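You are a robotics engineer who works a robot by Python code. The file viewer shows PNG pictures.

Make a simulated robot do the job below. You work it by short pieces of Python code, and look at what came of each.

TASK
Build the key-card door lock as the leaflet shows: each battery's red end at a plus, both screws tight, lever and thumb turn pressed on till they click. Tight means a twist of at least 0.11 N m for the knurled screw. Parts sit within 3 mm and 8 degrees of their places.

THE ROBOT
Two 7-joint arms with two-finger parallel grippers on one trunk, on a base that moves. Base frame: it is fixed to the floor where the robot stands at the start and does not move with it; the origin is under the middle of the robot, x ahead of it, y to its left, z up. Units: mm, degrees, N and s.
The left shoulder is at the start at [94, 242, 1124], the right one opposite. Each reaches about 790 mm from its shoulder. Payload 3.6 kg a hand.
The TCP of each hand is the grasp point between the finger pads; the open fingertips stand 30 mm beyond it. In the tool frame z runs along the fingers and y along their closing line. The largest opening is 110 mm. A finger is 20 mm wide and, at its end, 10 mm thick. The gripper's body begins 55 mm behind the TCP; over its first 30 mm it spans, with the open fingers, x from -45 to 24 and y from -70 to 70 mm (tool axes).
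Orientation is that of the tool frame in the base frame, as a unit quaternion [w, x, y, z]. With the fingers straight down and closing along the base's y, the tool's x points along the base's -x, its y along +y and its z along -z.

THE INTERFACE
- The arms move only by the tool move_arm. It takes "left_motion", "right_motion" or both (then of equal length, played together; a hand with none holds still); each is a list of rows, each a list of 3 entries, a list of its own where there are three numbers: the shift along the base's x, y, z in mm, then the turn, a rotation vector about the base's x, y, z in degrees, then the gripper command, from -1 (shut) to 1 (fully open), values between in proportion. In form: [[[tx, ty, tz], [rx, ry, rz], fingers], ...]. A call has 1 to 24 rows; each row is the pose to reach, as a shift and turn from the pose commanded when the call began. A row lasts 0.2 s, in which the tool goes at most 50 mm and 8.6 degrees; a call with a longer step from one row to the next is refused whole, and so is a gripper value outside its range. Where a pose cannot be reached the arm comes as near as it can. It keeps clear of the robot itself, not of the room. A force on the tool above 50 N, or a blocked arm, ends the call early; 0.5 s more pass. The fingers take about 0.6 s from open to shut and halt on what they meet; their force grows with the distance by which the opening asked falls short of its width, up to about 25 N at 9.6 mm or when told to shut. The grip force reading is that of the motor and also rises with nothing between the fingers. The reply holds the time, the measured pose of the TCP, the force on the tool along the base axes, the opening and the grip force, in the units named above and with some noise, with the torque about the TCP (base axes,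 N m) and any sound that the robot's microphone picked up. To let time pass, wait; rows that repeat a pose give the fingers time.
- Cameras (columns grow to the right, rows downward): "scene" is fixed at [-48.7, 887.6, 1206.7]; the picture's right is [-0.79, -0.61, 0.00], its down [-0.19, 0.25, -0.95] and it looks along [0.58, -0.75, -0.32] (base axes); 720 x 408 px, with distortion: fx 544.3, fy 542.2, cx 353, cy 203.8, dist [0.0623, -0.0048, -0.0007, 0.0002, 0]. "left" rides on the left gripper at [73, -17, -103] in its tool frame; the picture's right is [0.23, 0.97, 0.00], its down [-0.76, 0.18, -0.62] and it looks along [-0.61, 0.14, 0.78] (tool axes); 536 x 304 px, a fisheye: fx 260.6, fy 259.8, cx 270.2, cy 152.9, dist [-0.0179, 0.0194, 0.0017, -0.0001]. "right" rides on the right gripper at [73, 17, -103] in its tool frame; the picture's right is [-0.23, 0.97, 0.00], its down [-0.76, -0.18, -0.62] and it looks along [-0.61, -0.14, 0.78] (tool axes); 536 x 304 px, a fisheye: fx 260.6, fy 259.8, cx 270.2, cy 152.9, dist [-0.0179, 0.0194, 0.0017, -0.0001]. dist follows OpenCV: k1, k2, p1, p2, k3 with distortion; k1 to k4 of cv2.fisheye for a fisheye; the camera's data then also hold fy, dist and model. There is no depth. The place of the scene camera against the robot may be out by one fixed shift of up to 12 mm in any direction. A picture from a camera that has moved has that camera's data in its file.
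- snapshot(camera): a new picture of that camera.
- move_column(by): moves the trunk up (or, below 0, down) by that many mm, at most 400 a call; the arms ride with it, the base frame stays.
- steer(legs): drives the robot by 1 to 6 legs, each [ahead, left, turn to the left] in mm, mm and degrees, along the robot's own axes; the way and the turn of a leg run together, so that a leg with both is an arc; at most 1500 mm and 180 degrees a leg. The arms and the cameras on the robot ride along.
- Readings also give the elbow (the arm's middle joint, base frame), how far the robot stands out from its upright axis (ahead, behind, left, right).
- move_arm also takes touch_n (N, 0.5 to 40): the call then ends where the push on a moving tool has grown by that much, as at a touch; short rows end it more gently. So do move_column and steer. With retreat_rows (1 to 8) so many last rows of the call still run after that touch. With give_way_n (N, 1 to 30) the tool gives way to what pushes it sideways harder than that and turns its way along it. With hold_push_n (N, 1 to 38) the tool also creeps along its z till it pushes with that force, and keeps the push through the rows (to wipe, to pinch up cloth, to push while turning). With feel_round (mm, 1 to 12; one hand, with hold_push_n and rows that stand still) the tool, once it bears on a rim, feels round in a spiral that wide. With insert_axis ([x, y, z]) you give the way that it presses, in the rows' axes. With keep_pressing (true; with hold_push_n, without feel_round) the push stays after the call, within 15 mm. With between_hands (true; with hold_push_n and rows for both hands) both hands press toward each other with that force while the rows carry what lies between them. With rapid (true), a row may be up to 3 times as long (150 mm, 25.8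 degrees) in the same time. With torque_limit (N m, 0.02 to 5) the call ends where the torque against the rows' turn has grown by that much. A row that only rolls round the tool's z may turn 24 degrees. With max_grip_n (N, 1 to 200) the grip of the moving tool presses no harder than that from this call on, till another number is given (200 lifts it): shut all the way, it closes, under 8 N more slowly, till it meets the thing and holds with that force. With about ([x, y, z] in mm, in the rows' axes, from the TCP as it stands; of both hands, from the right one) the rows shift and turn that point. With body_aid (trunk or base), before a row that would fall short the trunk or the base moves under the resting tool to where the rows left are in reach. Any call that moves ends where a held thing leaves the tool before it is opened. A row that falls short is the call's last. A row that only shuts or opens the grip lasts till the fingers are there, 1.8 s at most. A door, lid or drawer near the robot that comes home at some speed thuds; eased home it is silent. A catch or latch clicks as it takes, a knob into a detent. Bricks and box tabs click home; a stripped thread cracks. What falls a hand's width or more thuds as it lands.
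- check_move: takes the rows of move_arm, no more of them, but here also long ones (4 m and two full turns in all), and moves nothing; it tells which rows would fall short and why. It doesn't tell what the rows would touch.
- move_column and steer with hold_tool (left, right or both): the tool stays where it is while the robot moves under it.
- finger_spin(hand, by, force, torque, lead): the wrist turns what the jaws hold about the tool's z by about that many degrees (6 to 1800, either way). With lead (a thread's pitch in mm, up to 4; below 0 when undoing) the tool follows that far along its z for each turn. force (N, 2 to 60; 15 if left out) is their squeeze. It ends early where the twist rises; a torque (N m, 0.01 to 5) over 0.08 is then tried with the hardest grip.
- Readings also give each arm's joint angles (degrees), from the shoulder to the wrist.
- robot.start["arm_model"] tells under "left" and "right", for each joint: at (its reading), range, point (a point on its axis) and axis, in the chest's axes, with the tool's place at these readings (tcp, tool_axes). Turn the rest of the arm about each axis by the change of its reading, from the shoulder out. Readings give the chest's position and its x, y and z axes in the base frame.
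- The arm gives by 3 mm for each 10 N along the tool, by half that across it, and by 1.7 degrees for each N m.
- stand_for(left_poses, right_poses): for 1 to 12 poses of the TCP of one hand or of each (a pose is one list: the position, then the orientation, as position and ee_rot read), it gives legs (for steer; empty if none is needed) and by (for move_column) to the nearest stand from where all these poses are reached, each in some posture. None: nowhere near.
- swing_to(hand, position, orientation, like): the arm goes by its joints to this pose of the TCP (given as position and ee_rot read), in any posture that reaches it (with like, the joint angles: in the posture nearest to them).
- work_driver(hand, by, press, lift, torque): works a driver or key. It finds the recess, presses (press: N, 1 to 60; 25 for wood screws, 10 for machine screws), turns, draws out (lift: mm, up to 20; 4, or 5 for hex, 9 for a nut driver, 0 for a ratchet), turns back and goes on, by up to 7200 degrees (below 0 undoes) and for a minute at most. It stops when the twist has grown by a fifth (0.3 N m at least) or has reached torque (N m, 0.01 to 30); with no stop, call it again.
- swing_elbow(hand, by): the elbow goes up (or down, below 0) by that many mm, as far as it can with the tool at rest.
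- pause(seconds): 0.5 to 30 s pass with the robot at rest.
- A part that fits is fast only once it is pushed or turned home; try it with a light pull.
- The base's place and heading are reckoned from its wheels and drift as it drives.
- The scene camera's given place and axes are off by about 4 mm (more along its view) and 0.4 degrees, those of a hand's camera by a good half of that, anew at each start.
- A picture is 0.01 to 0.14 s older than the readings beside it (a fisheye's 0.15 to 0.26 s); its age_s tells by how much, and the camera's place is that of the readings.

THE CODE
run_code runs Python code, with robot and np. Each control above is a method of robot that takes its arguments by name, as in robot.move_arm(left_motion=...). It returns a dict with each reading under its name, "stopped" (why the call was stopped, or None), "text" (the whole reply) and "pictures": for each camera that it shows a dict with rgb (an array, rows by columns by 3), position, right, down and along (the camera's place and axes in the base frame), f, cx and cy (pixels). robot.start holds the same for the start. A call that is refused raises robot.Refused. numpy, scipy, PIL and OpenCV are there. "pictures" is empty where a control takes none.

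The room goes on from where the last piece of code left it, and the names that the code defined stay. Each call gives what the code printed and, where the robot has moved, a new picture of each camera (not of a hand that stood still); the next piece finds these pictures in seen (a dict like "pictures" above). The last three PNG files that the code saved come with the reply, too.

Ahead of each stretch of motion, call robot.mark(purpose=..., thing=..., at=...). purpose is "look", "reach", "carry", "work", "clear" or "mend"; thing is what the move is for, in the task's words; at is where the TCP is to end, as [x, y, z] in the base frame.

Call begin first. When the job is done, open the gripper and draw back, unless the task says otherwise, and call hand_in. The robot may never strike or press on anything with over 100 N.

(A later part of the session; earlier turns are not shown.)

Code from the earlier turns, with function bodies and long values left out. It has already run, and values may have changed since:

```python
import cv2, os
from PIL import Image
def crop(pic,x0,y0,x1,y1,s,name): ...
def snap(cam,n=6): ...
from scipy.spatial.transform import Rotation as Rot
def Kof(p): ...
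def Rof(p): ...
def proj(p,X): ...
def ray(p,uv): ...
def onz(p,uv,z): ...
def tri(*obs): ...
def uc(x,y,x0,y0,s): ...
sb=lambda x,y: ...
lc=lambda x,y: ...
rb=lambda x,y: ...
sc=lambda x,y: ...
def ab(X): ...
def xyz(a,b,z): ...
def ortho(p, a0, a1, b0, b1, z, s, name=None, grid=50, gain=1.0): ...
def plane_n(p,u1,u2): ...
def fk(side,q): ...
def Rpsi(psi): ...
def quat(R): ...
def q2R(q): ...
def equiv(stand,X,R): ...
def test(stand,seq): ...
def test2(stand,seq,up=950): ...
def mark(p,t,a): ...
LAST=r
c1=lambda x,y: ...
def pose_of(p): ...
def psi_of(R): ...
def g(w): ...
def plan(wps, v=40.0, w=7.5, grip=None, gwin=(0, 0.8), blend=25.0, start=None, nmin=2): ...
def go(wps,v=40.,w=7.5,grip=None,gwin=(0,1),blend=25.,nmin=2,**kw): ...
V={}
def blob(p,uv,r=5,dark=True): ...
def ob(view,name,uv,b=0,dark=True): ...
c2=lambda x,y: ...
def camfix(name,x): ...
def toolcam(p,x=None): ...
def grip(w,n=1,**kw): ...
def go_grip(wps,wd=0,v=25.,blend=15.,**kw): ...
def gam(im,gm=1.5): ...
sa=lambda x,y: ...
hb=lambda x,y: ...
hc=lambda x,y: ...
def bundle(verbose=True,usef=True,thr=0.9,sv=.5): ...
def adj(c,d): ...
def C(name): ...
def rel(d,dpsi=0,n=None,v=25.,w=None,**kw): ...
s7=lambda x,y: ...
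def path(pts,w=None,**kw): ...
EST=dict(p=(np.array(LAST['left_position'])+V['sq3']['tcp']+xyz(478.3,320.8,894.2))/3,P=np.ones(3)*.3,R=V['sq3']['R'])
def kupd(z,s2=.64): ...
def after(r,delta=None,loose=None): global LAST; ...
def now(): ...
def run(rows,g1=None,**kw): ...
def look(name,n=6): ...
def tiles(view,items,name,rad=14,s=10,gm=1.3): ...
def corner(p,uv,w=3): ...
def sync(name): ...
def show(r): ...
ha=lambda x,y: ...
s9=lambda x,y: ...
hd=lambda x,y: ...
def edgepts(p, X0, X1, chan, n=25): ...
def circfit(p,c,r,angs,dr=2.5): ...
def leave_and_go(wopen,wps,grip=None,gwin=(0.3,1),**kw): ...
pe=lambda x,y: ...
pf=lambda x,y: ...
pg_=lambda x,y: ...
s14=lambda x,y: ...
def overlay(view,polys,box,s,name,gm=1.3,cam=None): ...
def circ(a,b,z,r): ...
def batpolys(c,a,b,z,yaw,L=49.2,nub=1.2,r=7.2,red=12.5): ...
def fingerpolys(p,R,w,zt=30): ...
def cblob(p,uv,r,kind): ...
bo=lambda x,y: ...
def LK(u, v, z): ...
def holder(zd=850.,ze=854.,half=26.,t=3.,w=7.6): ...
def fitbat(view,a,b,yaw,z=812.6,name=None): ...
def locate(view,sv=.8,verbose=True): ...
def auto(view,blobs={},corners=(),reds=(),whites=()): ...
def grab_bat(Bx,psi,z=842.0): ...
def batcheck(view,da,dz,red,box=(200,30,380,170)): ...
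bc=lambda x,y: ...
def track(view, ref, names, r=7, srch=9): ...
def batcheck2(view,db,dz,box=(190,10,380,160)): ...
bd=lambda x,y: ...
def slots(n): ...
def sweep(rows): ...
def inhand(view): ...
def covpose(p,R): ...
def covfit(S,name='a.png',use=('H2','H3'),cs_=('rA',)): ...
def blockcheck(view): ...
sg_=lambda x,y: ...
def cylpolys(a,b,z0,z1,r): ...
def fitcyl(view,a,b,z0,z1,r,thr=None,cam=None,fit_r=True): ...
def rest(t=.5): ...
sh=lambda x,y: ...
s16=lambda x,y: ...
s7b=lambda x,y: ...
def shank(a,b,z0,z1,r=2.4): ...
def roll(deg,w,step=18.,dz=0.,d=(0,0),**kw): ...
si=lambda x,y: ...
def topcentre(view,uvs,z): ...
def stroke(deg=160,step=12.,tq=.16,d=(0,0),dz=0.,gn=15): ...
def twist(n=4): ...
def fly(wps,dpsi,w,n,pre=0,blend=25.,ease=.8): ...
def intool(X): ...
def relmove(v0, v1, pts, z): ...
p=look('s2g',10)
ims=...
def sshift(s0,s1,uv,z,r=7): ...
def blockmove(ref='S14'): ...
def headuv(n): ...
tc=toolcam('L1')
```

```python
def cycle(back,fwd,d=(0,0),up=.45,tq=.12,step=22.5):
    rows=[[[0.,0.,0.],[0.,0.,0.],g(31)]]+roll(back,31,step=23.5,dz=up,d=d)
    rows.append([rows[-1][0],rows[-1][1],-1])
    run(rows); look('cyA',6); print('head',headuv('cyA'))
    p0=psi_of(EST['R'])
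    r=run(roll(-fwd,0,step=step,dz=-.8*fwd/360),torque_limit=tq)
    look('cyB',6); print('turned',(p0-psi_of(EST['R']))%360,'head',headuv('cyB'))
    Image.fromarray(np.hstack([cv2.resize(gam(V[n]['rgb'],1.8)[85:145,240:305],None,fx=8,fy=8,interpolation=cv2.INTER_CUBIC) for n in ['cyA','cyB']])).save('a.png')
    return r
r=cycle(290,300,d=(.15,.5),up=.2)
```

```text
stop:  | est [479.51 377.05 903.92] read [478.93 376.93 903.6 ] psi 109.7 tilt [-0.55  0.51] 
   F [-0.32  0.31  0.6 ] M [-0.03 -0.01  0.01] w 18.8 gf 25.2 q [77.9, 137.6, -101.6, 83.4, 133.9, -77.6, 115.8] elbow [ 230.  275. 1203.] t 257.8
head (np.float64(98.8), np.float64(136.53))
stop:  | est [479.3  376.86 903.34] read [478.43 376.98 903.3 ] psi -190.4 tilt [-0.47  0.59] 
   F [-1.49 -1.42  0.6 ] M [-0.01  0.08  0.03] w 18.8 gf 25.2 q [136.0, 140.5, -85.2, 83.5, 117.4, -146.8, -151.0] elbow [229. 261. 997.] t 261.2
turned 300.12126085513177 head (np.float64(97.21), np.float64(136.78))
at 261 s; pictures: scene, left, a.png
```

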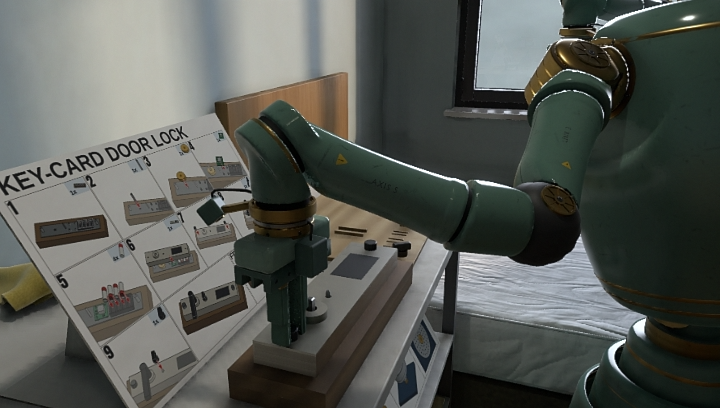

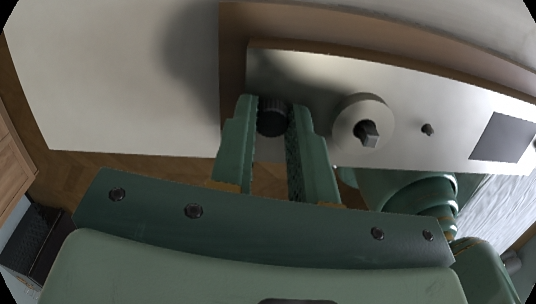

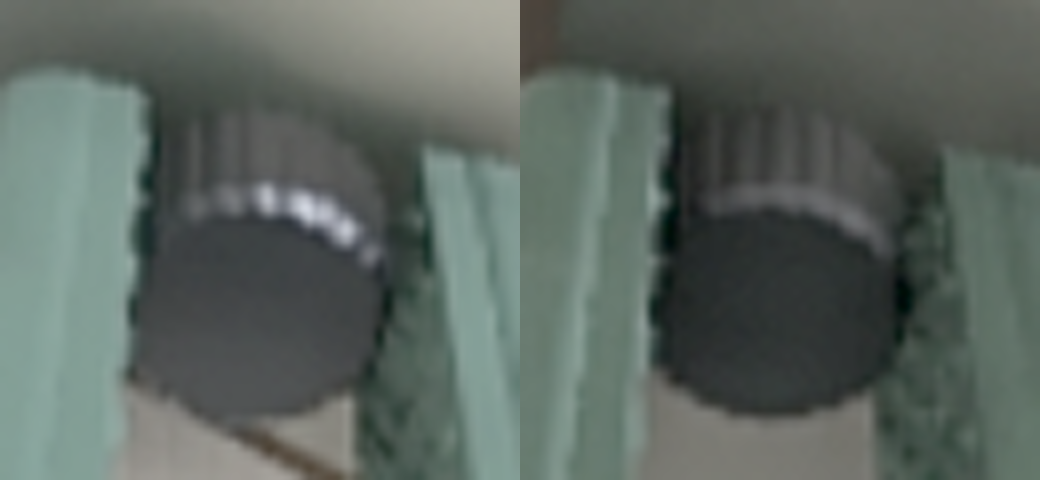

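```python
s=blockmove()
```

```text
(227.0, 369.0) (array([-1.48, -0.15]), 0.99)
(326.0, 392.0) (array([-1.55, -0.57]), 0.96)
(314.0, 355.0) (array([-1.64,  0.07]), 0.99)
(412.0, 265.0) (array([0.  , 0.49]), 0.98)
(366.0, 279.0) (array([-0.56, -1.09]), 1.0)
at 261 s; pictures: none, as the robot has not moved
```

```python
for i in range(2):
    F=ab(LAST['left_contact_force']); r=cycle(265,265,d=tuple(np.clip(F[:2]*.1,-.5,.5)),up=.4,step=19)
    if r['stopped']: break
s=blockmove()
```

```text
stop:  | est [478.7  376.46 903.13] read [478.41 376.25 902.9 ] psi 74.9 tilt [-0.38  0.38] 
   F [-0.72 -0.61  1.5 ] M [0.04 0.03 0.01] w 18.8 gf 24.8 q [85.8, 138.9, -99.7, 83.6, 129.2, -85.2, 85.8] elbow [ 217.  284. 1174.] t 264.9
head (np.float64(93.44), np.float64(136.75))
stop:  | est [478.73 376.72 902.59] read [478.37 376.47 902.5 ] psi -190.2 tilt [-0.55  0.31] 
   F [-0.13 -0.07  1.  ] M [ 0.05  0.04 -0.03] w 18.8 gf 25.0 q [134.8, 140.5, -85.3, 83.1, 117.8, -145.4, -151.5] elbow [ 230.  263. 1002.] t 268.2
turned 265.1449787025275 head (np.float64(93.41), np.float64(136.54))
stop:  | est [478.43 376.85 902.75] read [478.38 377.83 902.5 ] psi 75.0 tilt [-0.39  0.54] 
   F [-0.56  1.22  3.3 ] M [-0.03  0.08 -0.01] w 18.8 gf 25.1 q [85.7, 138.8, -100.0, 83.5, 129.0, -84.8, 85.8] elbow [ 217.  281. 1178.] t 272.5
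head (np.float64(96.65), np.float64(135.59))
stop:  | est [478.09 376.66 902.13] read [476.67 376.06 902.2 ] psi -190.1 tilt [-0.45  0.61] 
   F [-2.68  1.47  1.8 ] M [-0.11  0.09  0.03] w 18.8 gf 24.6 q [134.6, 140.8, -85.7, 83.6, 117.0, -144.3, -151.9] elbow [ 227.  263. 1005.] t 275.7
turned 265.1509783369796 head (np.float64(96.26), np.float64(135.57))
(227.0, 369.0) (array([-1.74, -0.05]), 0.99)
(326.0, 392.0) (array([-1.75, -0.64]), 0.96)
(314.0, 355.0) (array([-1.83,  0.1 ]), 0.99)
(412.0, 265.0) (array([-0.01,  0.88]), 0.98)
(366.0, 279.0) (array([-0.6 , -0.94]), 1.0)
at 276 s; pictures: scene, a.png
```

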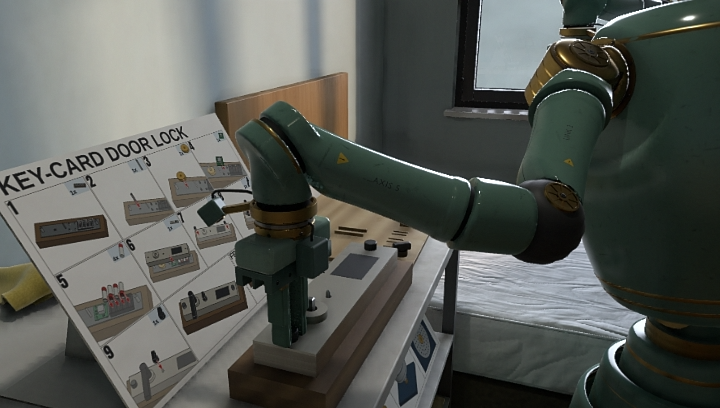

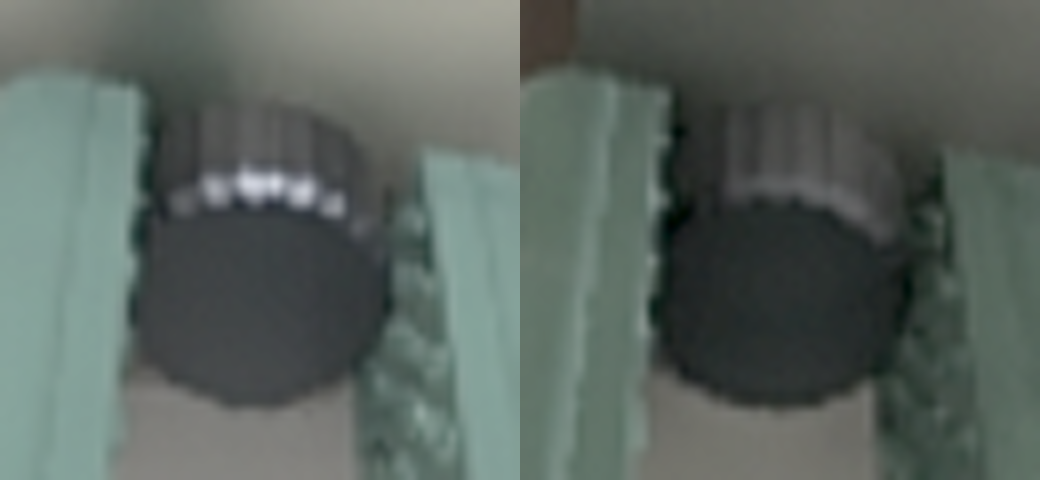

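```python
F=ab(LAST['left_contact_force']); r=cycle(265,265,d=(-.15,.12),up=.6,step=17,tq=.11)
```

```text
stop:  | est [478.03 376.68 902.34] read [478.15 376.44 902.  ] psi 74.9 tilt [-0.94  0.45] 
   F [-2.05  1.16 -0.1 ] M [-0.03 -0.01  0.04] w 18.9 gf 25.6 q [84.3, 138.2, -100.2, 83.0, 130.2, -84.2, 85.0] elbow [ 222.  281. 1182.] t 280.6
head (np.float64(96.7), np.float64(135.44))
stop:  | est [478.2  376.56 901.6 ] read [478.52 376.95 901.5 ] psi -190.5 tilt [-0.86  0.89] 
   F [-3.71 -1.46  3.2 ] M [-0.08  0.07  0.01] w 18.8 gf 25.1 q [135.1, 140.5, -85.9, 83.4, 116.9, -145.4, -151.7] elbow [ 232.  263. 1001.] t 284.1
turned 265.47116448591385 head (np.float64(96.46), np.float64(135.33))
at 284 s; pictures: scene, a.png
```

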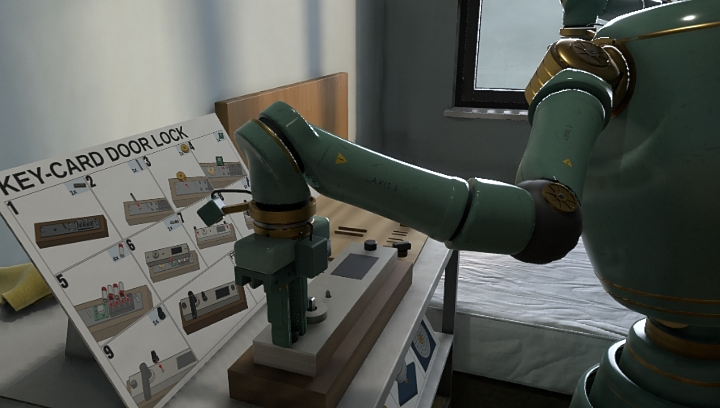

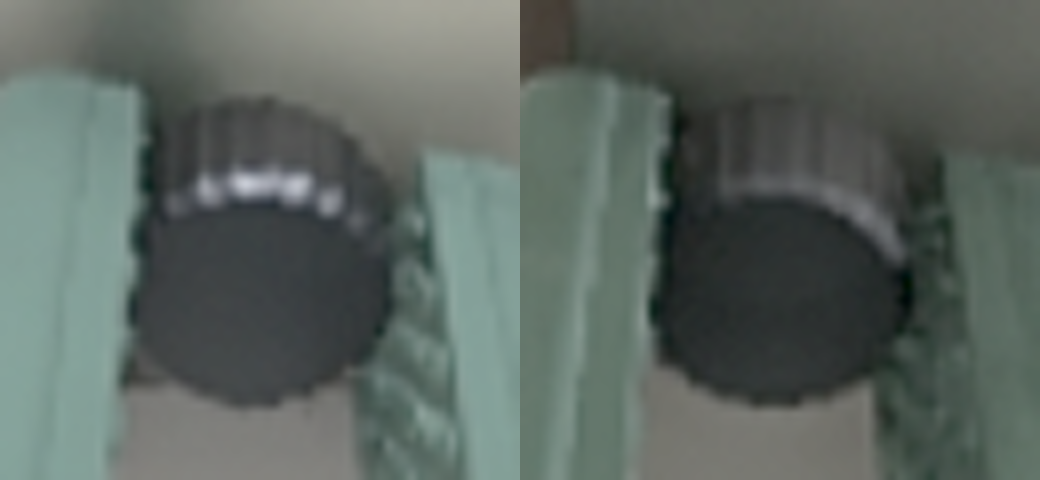

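```python
def vroll(deg,w,step,dz=0.,d=(0,0),lev=None):
    n=int(np.ceil(abs(deg)/step)); rows=[]
    for i in range(n):
        a=deg*(i+1)/n; rv=np.array([0,0,a])
        if lev is not None:
            rv=(Rot.from_rotvec([0,0,np.radians(a)])*Rot.from_rotvec(lev)).as_rotvec(degrees=True)
            if abs(a)>90 and np.sign(rv[2])!=np.sign(a): m=np.linalg.norm(rv); rv=rv*(m-360)/m
        rows.append([[float(x) for x in xyz(d[0],d[1],dz)*(i+1)/n],[float(x) for x in rv],g(w)])
    return rows
def levelvec(k=1.):
    R=EST['R']; return k*Rot.from_matrix(Rpsi(psi_of(R))@R.T).as_rotvec()
def cycle(back,fwd,d=(0,0),up=.45,tq=.12,step=22.5,k=.8,lead=.6):
    lev=levelvec(k)
    rows=[[[0.,0.,0.],[0.,0.,0.],g(31)],[[0.,0.,0.],[float(x) for x in np.degrees(lev)],g(31)]]+vroll(back,31,23.5,dz=up,d=d,lev=lev)
    rows.append([rows[-1][0],rows[-1][1],-1])
    run(rows); look('cyA',6); print('head',headuv('cyA'))
    p0=psi_of(EST['R'])
    r=run(vroll(-fwd,0,step,dz=-lead*fwd/360),torque_limit=tq)
    look('cyB',6); print('turned',(p0-psi_of(EST['R']))%360,'head',headuv('cyB'))
    Image.fromarray(np.hstack([cv2.resize(gam(V[n]['rgb'],1.8)[85:145,240:305],None,fx=8,fy=8,interpolation=cv2.INTER_CUBIC) for n in ['cyA','cyB']])).save('a.png')
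    return r
# levelling moves the fingertips by (+0.35,-0.35); the side force asks for (-0.4,-0.1)
r=cycle(265,265,d=(-.7,.25),up=.9,step=17,tq=.11)
```

```text
stop:  | est [477.89 376.96 902.23] read [477.75 377.51 901.6 ] psi 74.7 tilt [-0.2   0.23] 
   F [-1.6  -0.76  0.6 ] M [0.04 0.02 0.01] w 18.8 gf 25.1 q [84.9, 138.7, -100.2, 83.3, 129.9, -83.8, 84.5] elbow [ 221.  281. 1178.] t 288.5
head (np.float64(97.22), np.float64(135.49))
stop: stopped in row 11 (left hand): the torque grew by the amount asked; the commanded pose is now the measured one | est [477.73 376.95 901.78] read [477.54 377.16 901.4 ] psi -74.6 tilt [-0.17 -0.11] 
   F [-1.34  0.73  0.5 ] M [ 0.04 -0.05 -0.11] w 18.8 gf 24.6 q [113.3, 141.1, -92.1, 83.0, 119.1, -115.4, -49.7] elbow [ 203.  285. 1078.] t 291.6
turned 149.3185264692185 head (np.float64(97.77), np.float64(135.54))
at 292 s; pictures: scene, left, a.png
```

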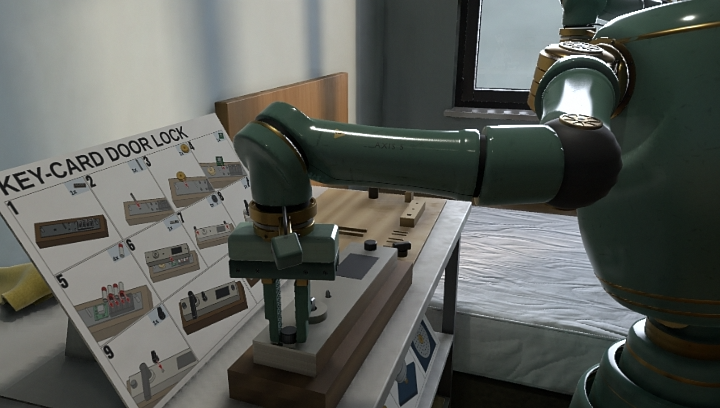

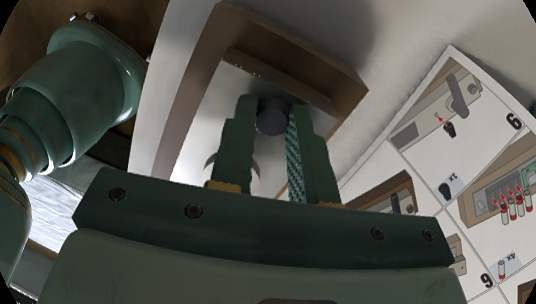

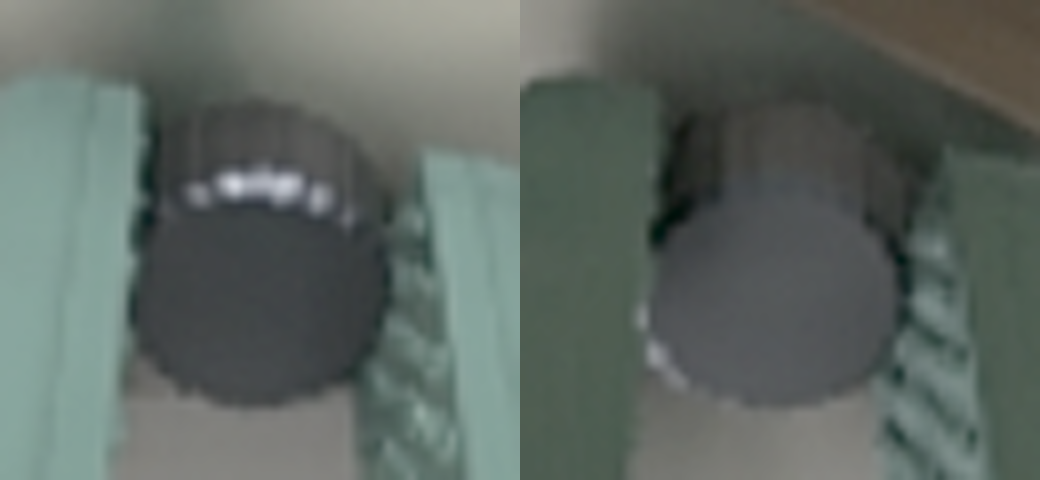

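```python
look('t3',20)
r=run(vroll(-37,0,6.2),torque_limit=.3)
look('t4',20); twist(2)
Image.fromarray(np.hstack([cv2.resize(gam(V[n]['rgb'],2.0)[90:140,250:300],None,fx=14,fy=14,interpolation=cv2.INTER_CUBIC) for n in ['t3','t4']])).save('a.png')
s=blockmove()
crop(gam(s['rgb'],1.5),255,300,335,360,12,'b.png')
```

```text
stop:  | est [477.96 376.58 901.42] read [478.47 376.44 901.1 ] psi -111.0 tilt [-0.53  0.07] 
   F [-1.45  1.71 -0.1 ] M [0.04 0.06 0.14] w 18.8 gf 25.4 q [120.7, 141.1, -89.9, 83.2, 117.7, -125.0, -81.6] elbow [ 210.  276. 1051.] t 294.0
twist [0.14, 0.02, 0.05] mean 0.070
(227.0, 369.0) (array([-1.47, -0.06]), 0.99)
(326.0, 392.0) (array([-1.48, -0.47]), 0.94)
(314.0, 355.0) (array([-1.54,  0.1 ]), 0.99)
(412.0, 265.0) (array([0.  , 0.49]), 0.98)
(366.0, 279.0) (array([-0.49, -1.06]), 1.0)
at 295 s; pictures: scene, left, a.png, b.png
```

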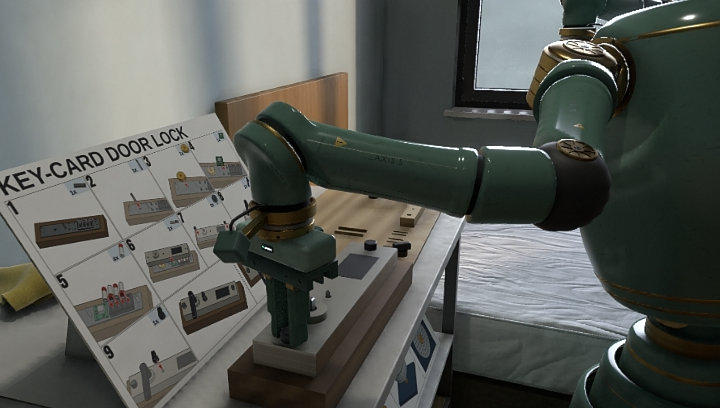

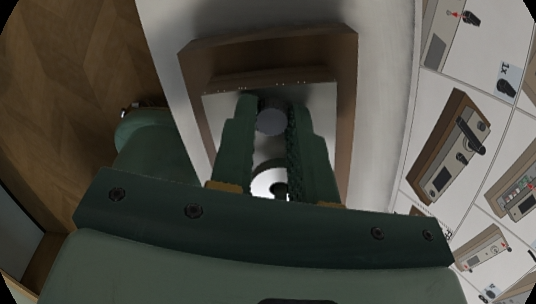

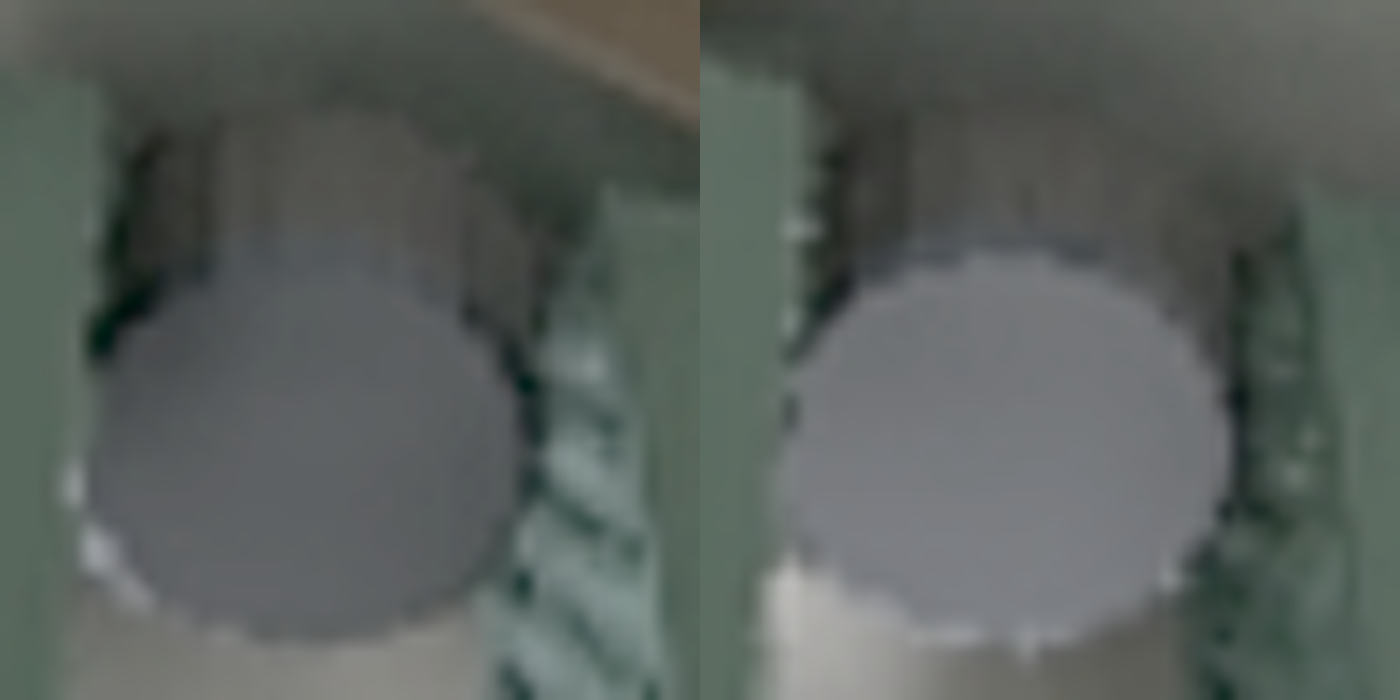

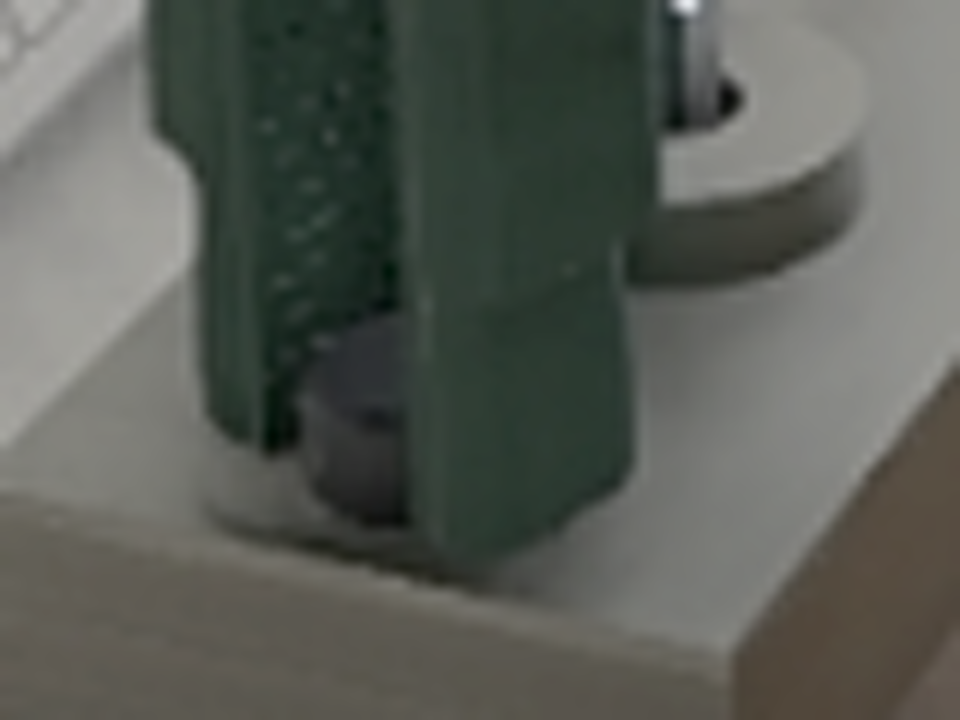

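```python
r=run(vroll(-20,0,5),torque_limit=.14)
```

```text
stop: stopped in row 4 (left hand): the torque grew by the amount asked; the commanded pose is now the measured one | est [478.55 376.91 902.17] read [478.37 376.79 902.1 ] psi -128.4 tilt [-0.56  0.04] 
   F [-1.06  0.96  1.9 ] M [-0.03 -0.03 -0.12] w 18.8 gf 25.5 q [122.6, 140.9, -89.4, 82.9, 117.4, -127.4, -98.2] elbow [ 214.  276. 1045.] t 296.7
at 297 s; pictures: scene, left
```

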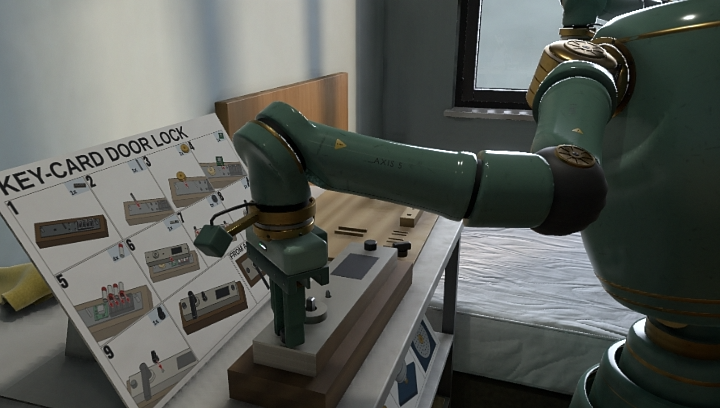

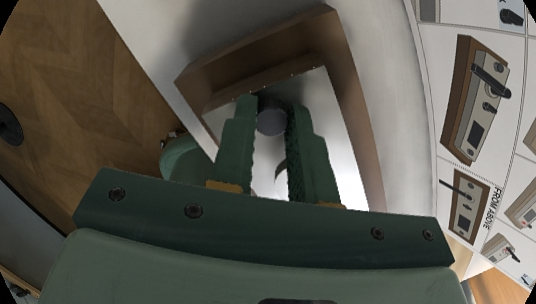

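```python
ims=[]
for n in ['b1a','sp1','sp2','s1a','hub1','s1b']:
    im=cv2.resize(gam(V[n]['rgb'],1.5),None,fx=1.5,fy=1.5,interpolation=cv2.INTER_CUBIC); cv2.putText(im,n,(20,30),0,.8,(255,255,0),2); ims.append(im)
    print(n,ab(V[n]['tcp']),round(psi_of(V[n]['R'])))
Image.fromarray(np.vstack([np.hstack(ims[i:i+2]) for i in (0,2,4)])).save('a.png')
crop(gam(V['S14']['rgb'],1.7),355,165,445,215,14,'b.png')
crop(gam(V['S']['rgb'],1.7),355,165,445,215,14,'c.png')
```

```text
b1a [ 679.5  -283.42  869.84] -32
sp1 [ 477.72 -183.1   940.66] 1
sp2 [ 477.59 -186.16  881.69] 1
s1a [ 480.99 -224.01  884.24] 0
hub1 [ 651.1 -182.7  876.7] -17
s1b [ 480.29 -223.03  883.76] 0
at 297 s; pictures: a.png, b.png, c.png
```

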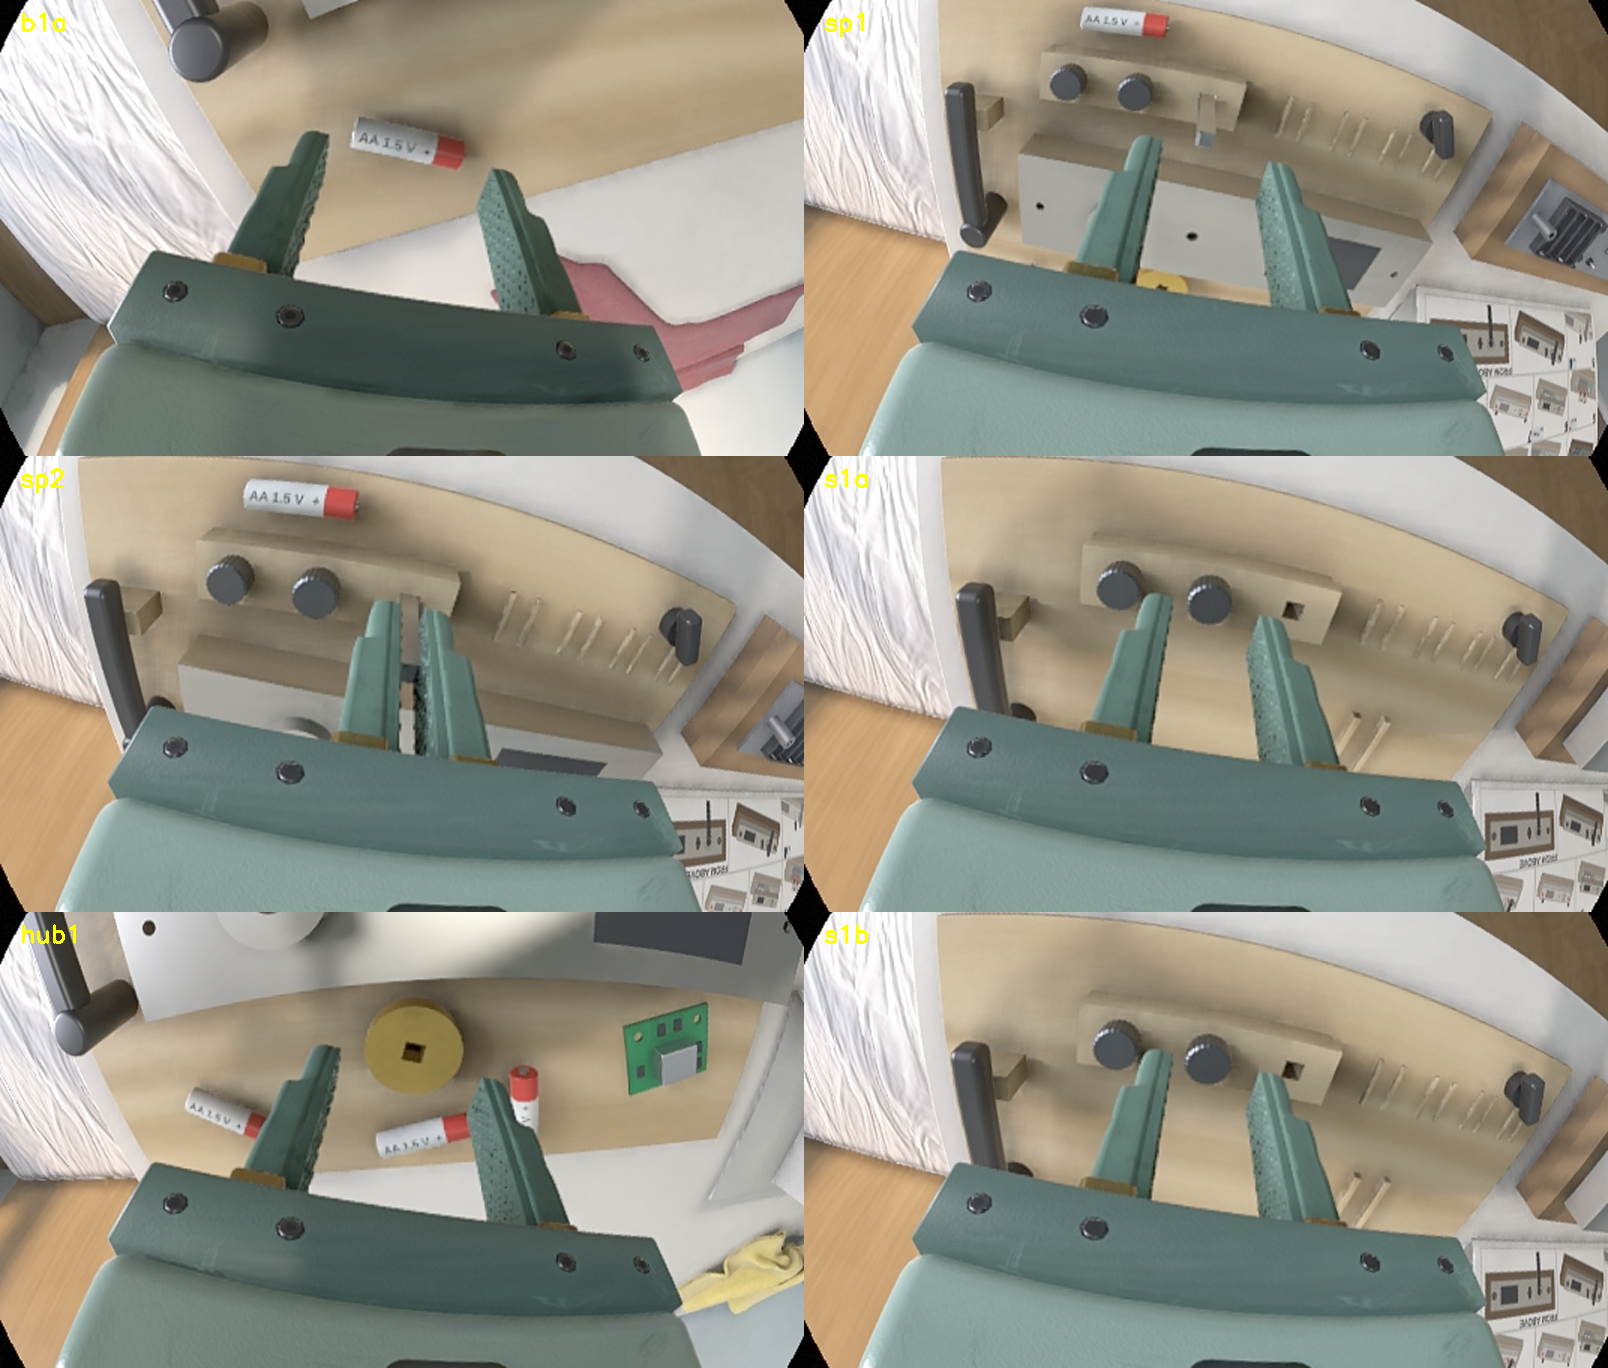

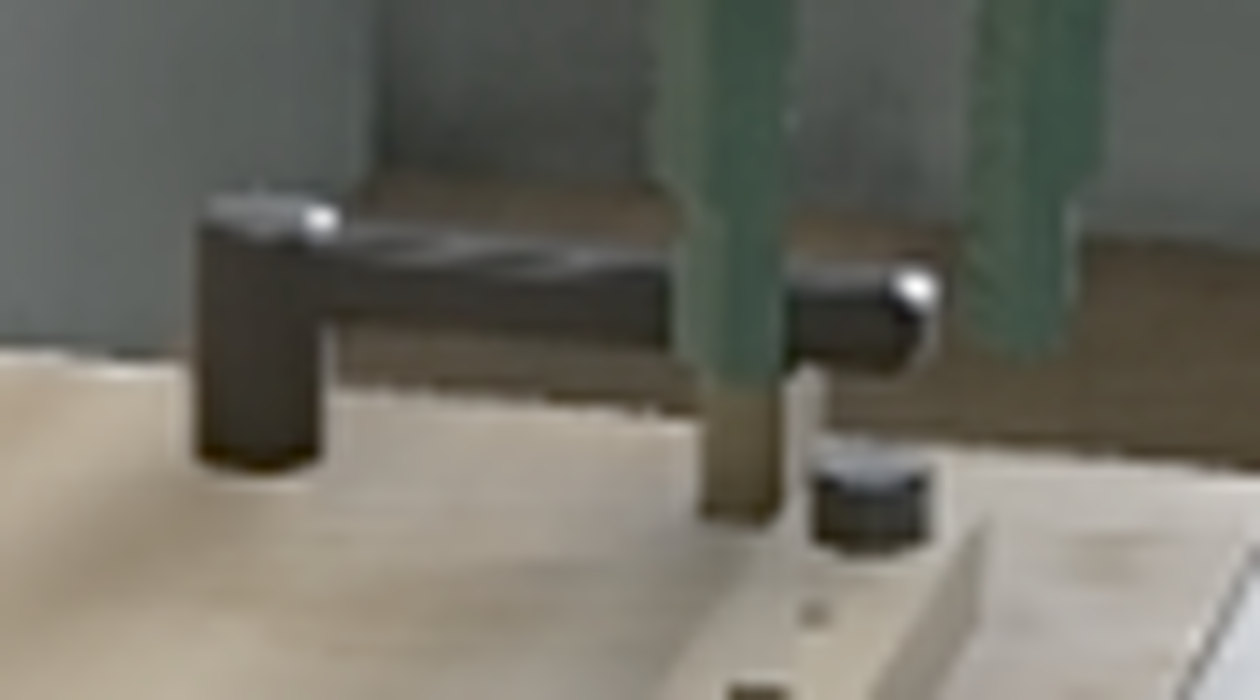

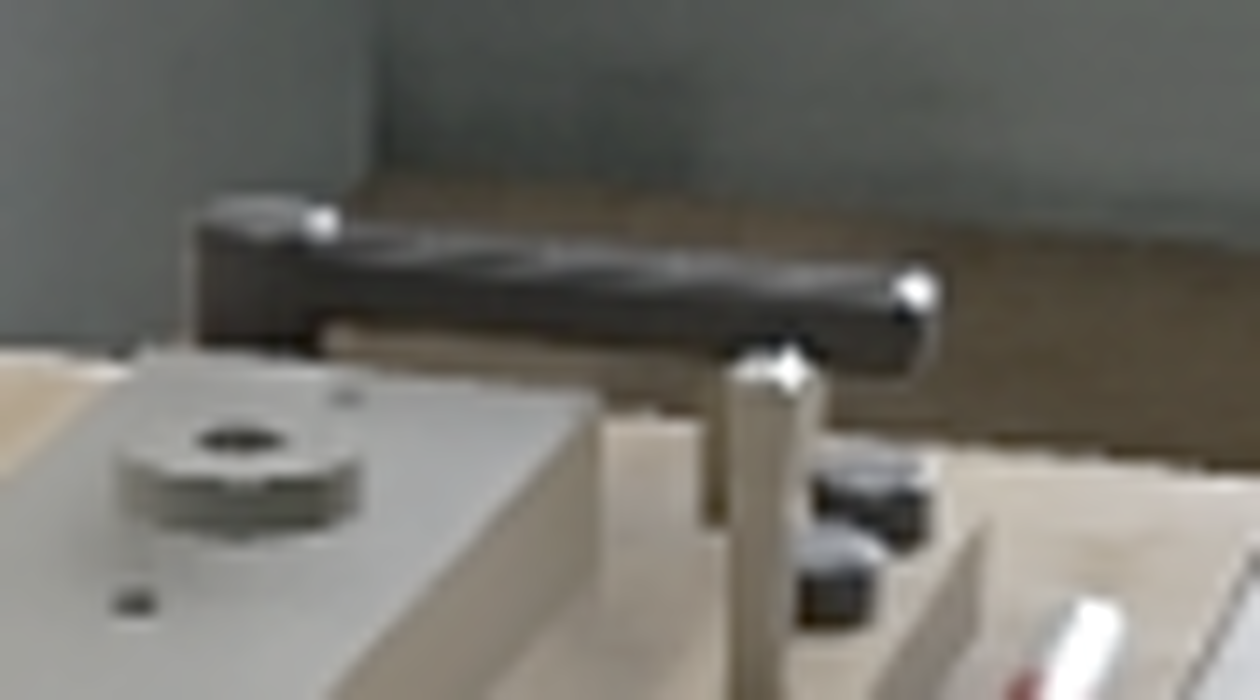

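```python
def leverpolys(a,b,z0,yaw,H=46.,r=11.,L=115.,wd=7.,h0=30.,h1=45.):
    c,s_=np.cos(np.radians(yaw)),np.sin(np.radians(yaw))
    T=lambda u,v,z:(a-u*c-v*s_,b-u*s_+v*c,z0+z)
    out=cylpolys(a,b,z0,z0+H,r)
    for z in (h0,h1): out.append([T(u,wd,z) for u in np.linspace(8,L,12)]+[T(u,-wd,z) for u in np.linspace(L,8,12)])
    return out
def multi(views,polys,s=5,name='a.png',gm=1.6,pad=10,cols=3):
    ims=[]
    for n in views:
        p,c=(V[n],C(n)) if not n.startswith('S') else (V[n],C('S'))
        uv=np.vstack([proj(c,[xyz(*q) for q in pl]) for pl in polys]); H_,W_=p['rgb'].shape[:2]
        x0,y0=np.maximum(0,uv.min(0).astype(int)-pad); x1,y1=np.minimum([W_,H_],uv.max(0).astype(int)+pad)
        sc=min(520/(x1-x0),520/(y1-y0))
        overlay(p,polys,(x0,y0,x1,y1),sc,'/tmp/_o.bmp',gm=gm,cam=c); im=np.array(Image.open('/tmp/_o.bmp'))[:520,:520]
        T=np.zeros((520,520,3),np.uint8); T[:im.shape[0],:im.shape[1]]=im; cv2.putText(T,n,(5,20),0,.6,(255,255,0),1); ims.append(T)
    while len(ims)%cols: ims.append(ims[0]*0)
    Image.fromarray(np.vstack([np.hstack(ims[i:i+cols]) for i in range(0,len(ims),cols)])).save(name)
X,res=tri((C('b1a'),(198/1.5-.2,52/1.5-.2)),(C('sp1'),((975-804)/1.5-.2,236/1.5-.2)),(C('hub1'),(72/1.5-.2,(1034-912)/1.5-.2)),(C('S'),(355+262/14-.5,165+215/14-.5)))
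print(ab(X),res)
multi(['b1a','sp1','hub1','s1a','sp2','S14'],leverpolys(ab(X)[0],ab(X)[1],805.5,2))
```

```text
[ 604.23 -330.84  848.05] [1.06, 1.37, 0.44, 1.03]
at 297 s; pictures: a.png
```

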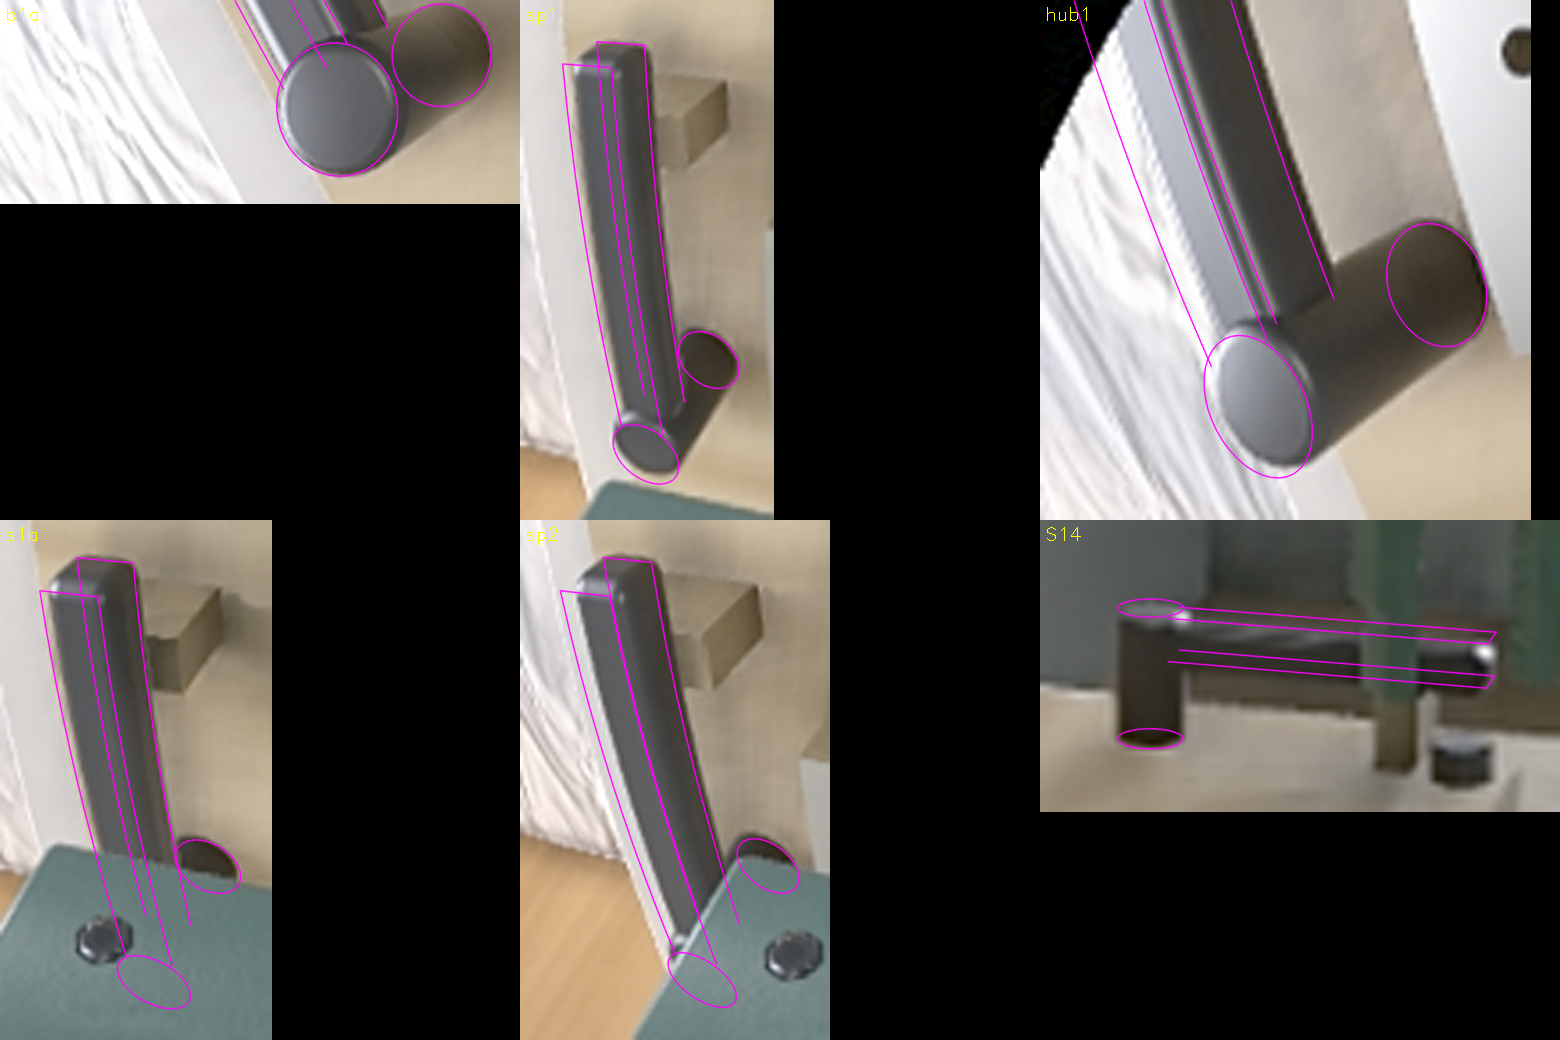

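```python
rows=fly([(478.5,377,950),(595,-290,940),(603.5,-330.8,915),(603.5,-330.8,892)],-178-psi_of(EST['R']),44,22,pre=1,ease=.85)
rows[0]=[[0.,0.,0.],[0.,0.,0.],g(32)]; rows[1][2]=g(32); rows[2][2]=g(32)
print(np.round([ab(EST['p']+r[0]) for r in rows[:6]],1), np.linalg.norm(np.diff([r[0] for r in rows],axis=0),axis=1).max())
c=robot.check_move(left_motion=rows)['text']; print(c)
```

```text
[[478.6 376.9 902.2]
 [478.5 376.9 911.5]
 [478.5 376.8 928.4]
 [480.5 365.5 947.4]
 [485.6 336.6 949.4]
 [491.5 302.3 948.9]] 50.61181774819024
every row is in reach
at 297 s; pictures: scene
```

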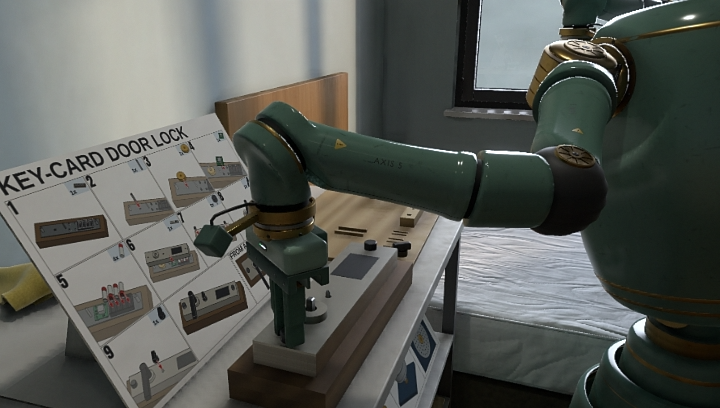

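```python
rows=fly([(478.5,377,950),(595,-290,940),(603.5,-330.8,915),(603.5,-330.8,893)],-178-psi_of(EST['R']),44,23,pre=1,ease=.85)
rows[0]=[[0.,0.,0.],[0.,0.,0.],g(32)]; rows[1][2]=g(32); rows[2][2]=g(32)
mark('reach','lever',xyz(603.5,-330.8,893))
run(rows); rest(); p=look('lv1',12)
crop(gam(p['rgb'],1.3),0,0,536,304,2.5,'a.png')
s=snap('scene',24); V['S17']=s
crop(gam(s['rgb'],1.5),245,275,345,360,12,'b.png')
```

```text
stop:  | est [ 603.26 -330.72  892.27] read [ 601.62 -330.74  891.  ] psi -177.5 tilt [ 0.07 -0.2 ] 
   F [-0.44 -0.07  0.  ] M [-0.01 -0.02  0.  ] w 43.6 gf 0.1 q [96.8, 45.0, -89.7, 78.7, 119.7, -103.8, -66.4] elbow [ 517.  -56. 1103.] t 302.6
stop:  | est [ 603.18 -330.53  891.94] read [ 601.78 -330.58  891.2 ] psi -177.5 tilt [ 0.07 -0.2 ] 
   F [-0.1   0.03  1.  ] M [-0.03 -0.01 -0.04] w 43.6 gf 0.1 q [96.8, 45.0, -89.7, 78.7, 119.7, -103.8, -66.4] elbow [ 517.  -56. 1103.] t 303.1
    left_mean force : [-0.07, 0.52, 0.09]
at 303 s; pictures: scene, left, a.png, b.png
```

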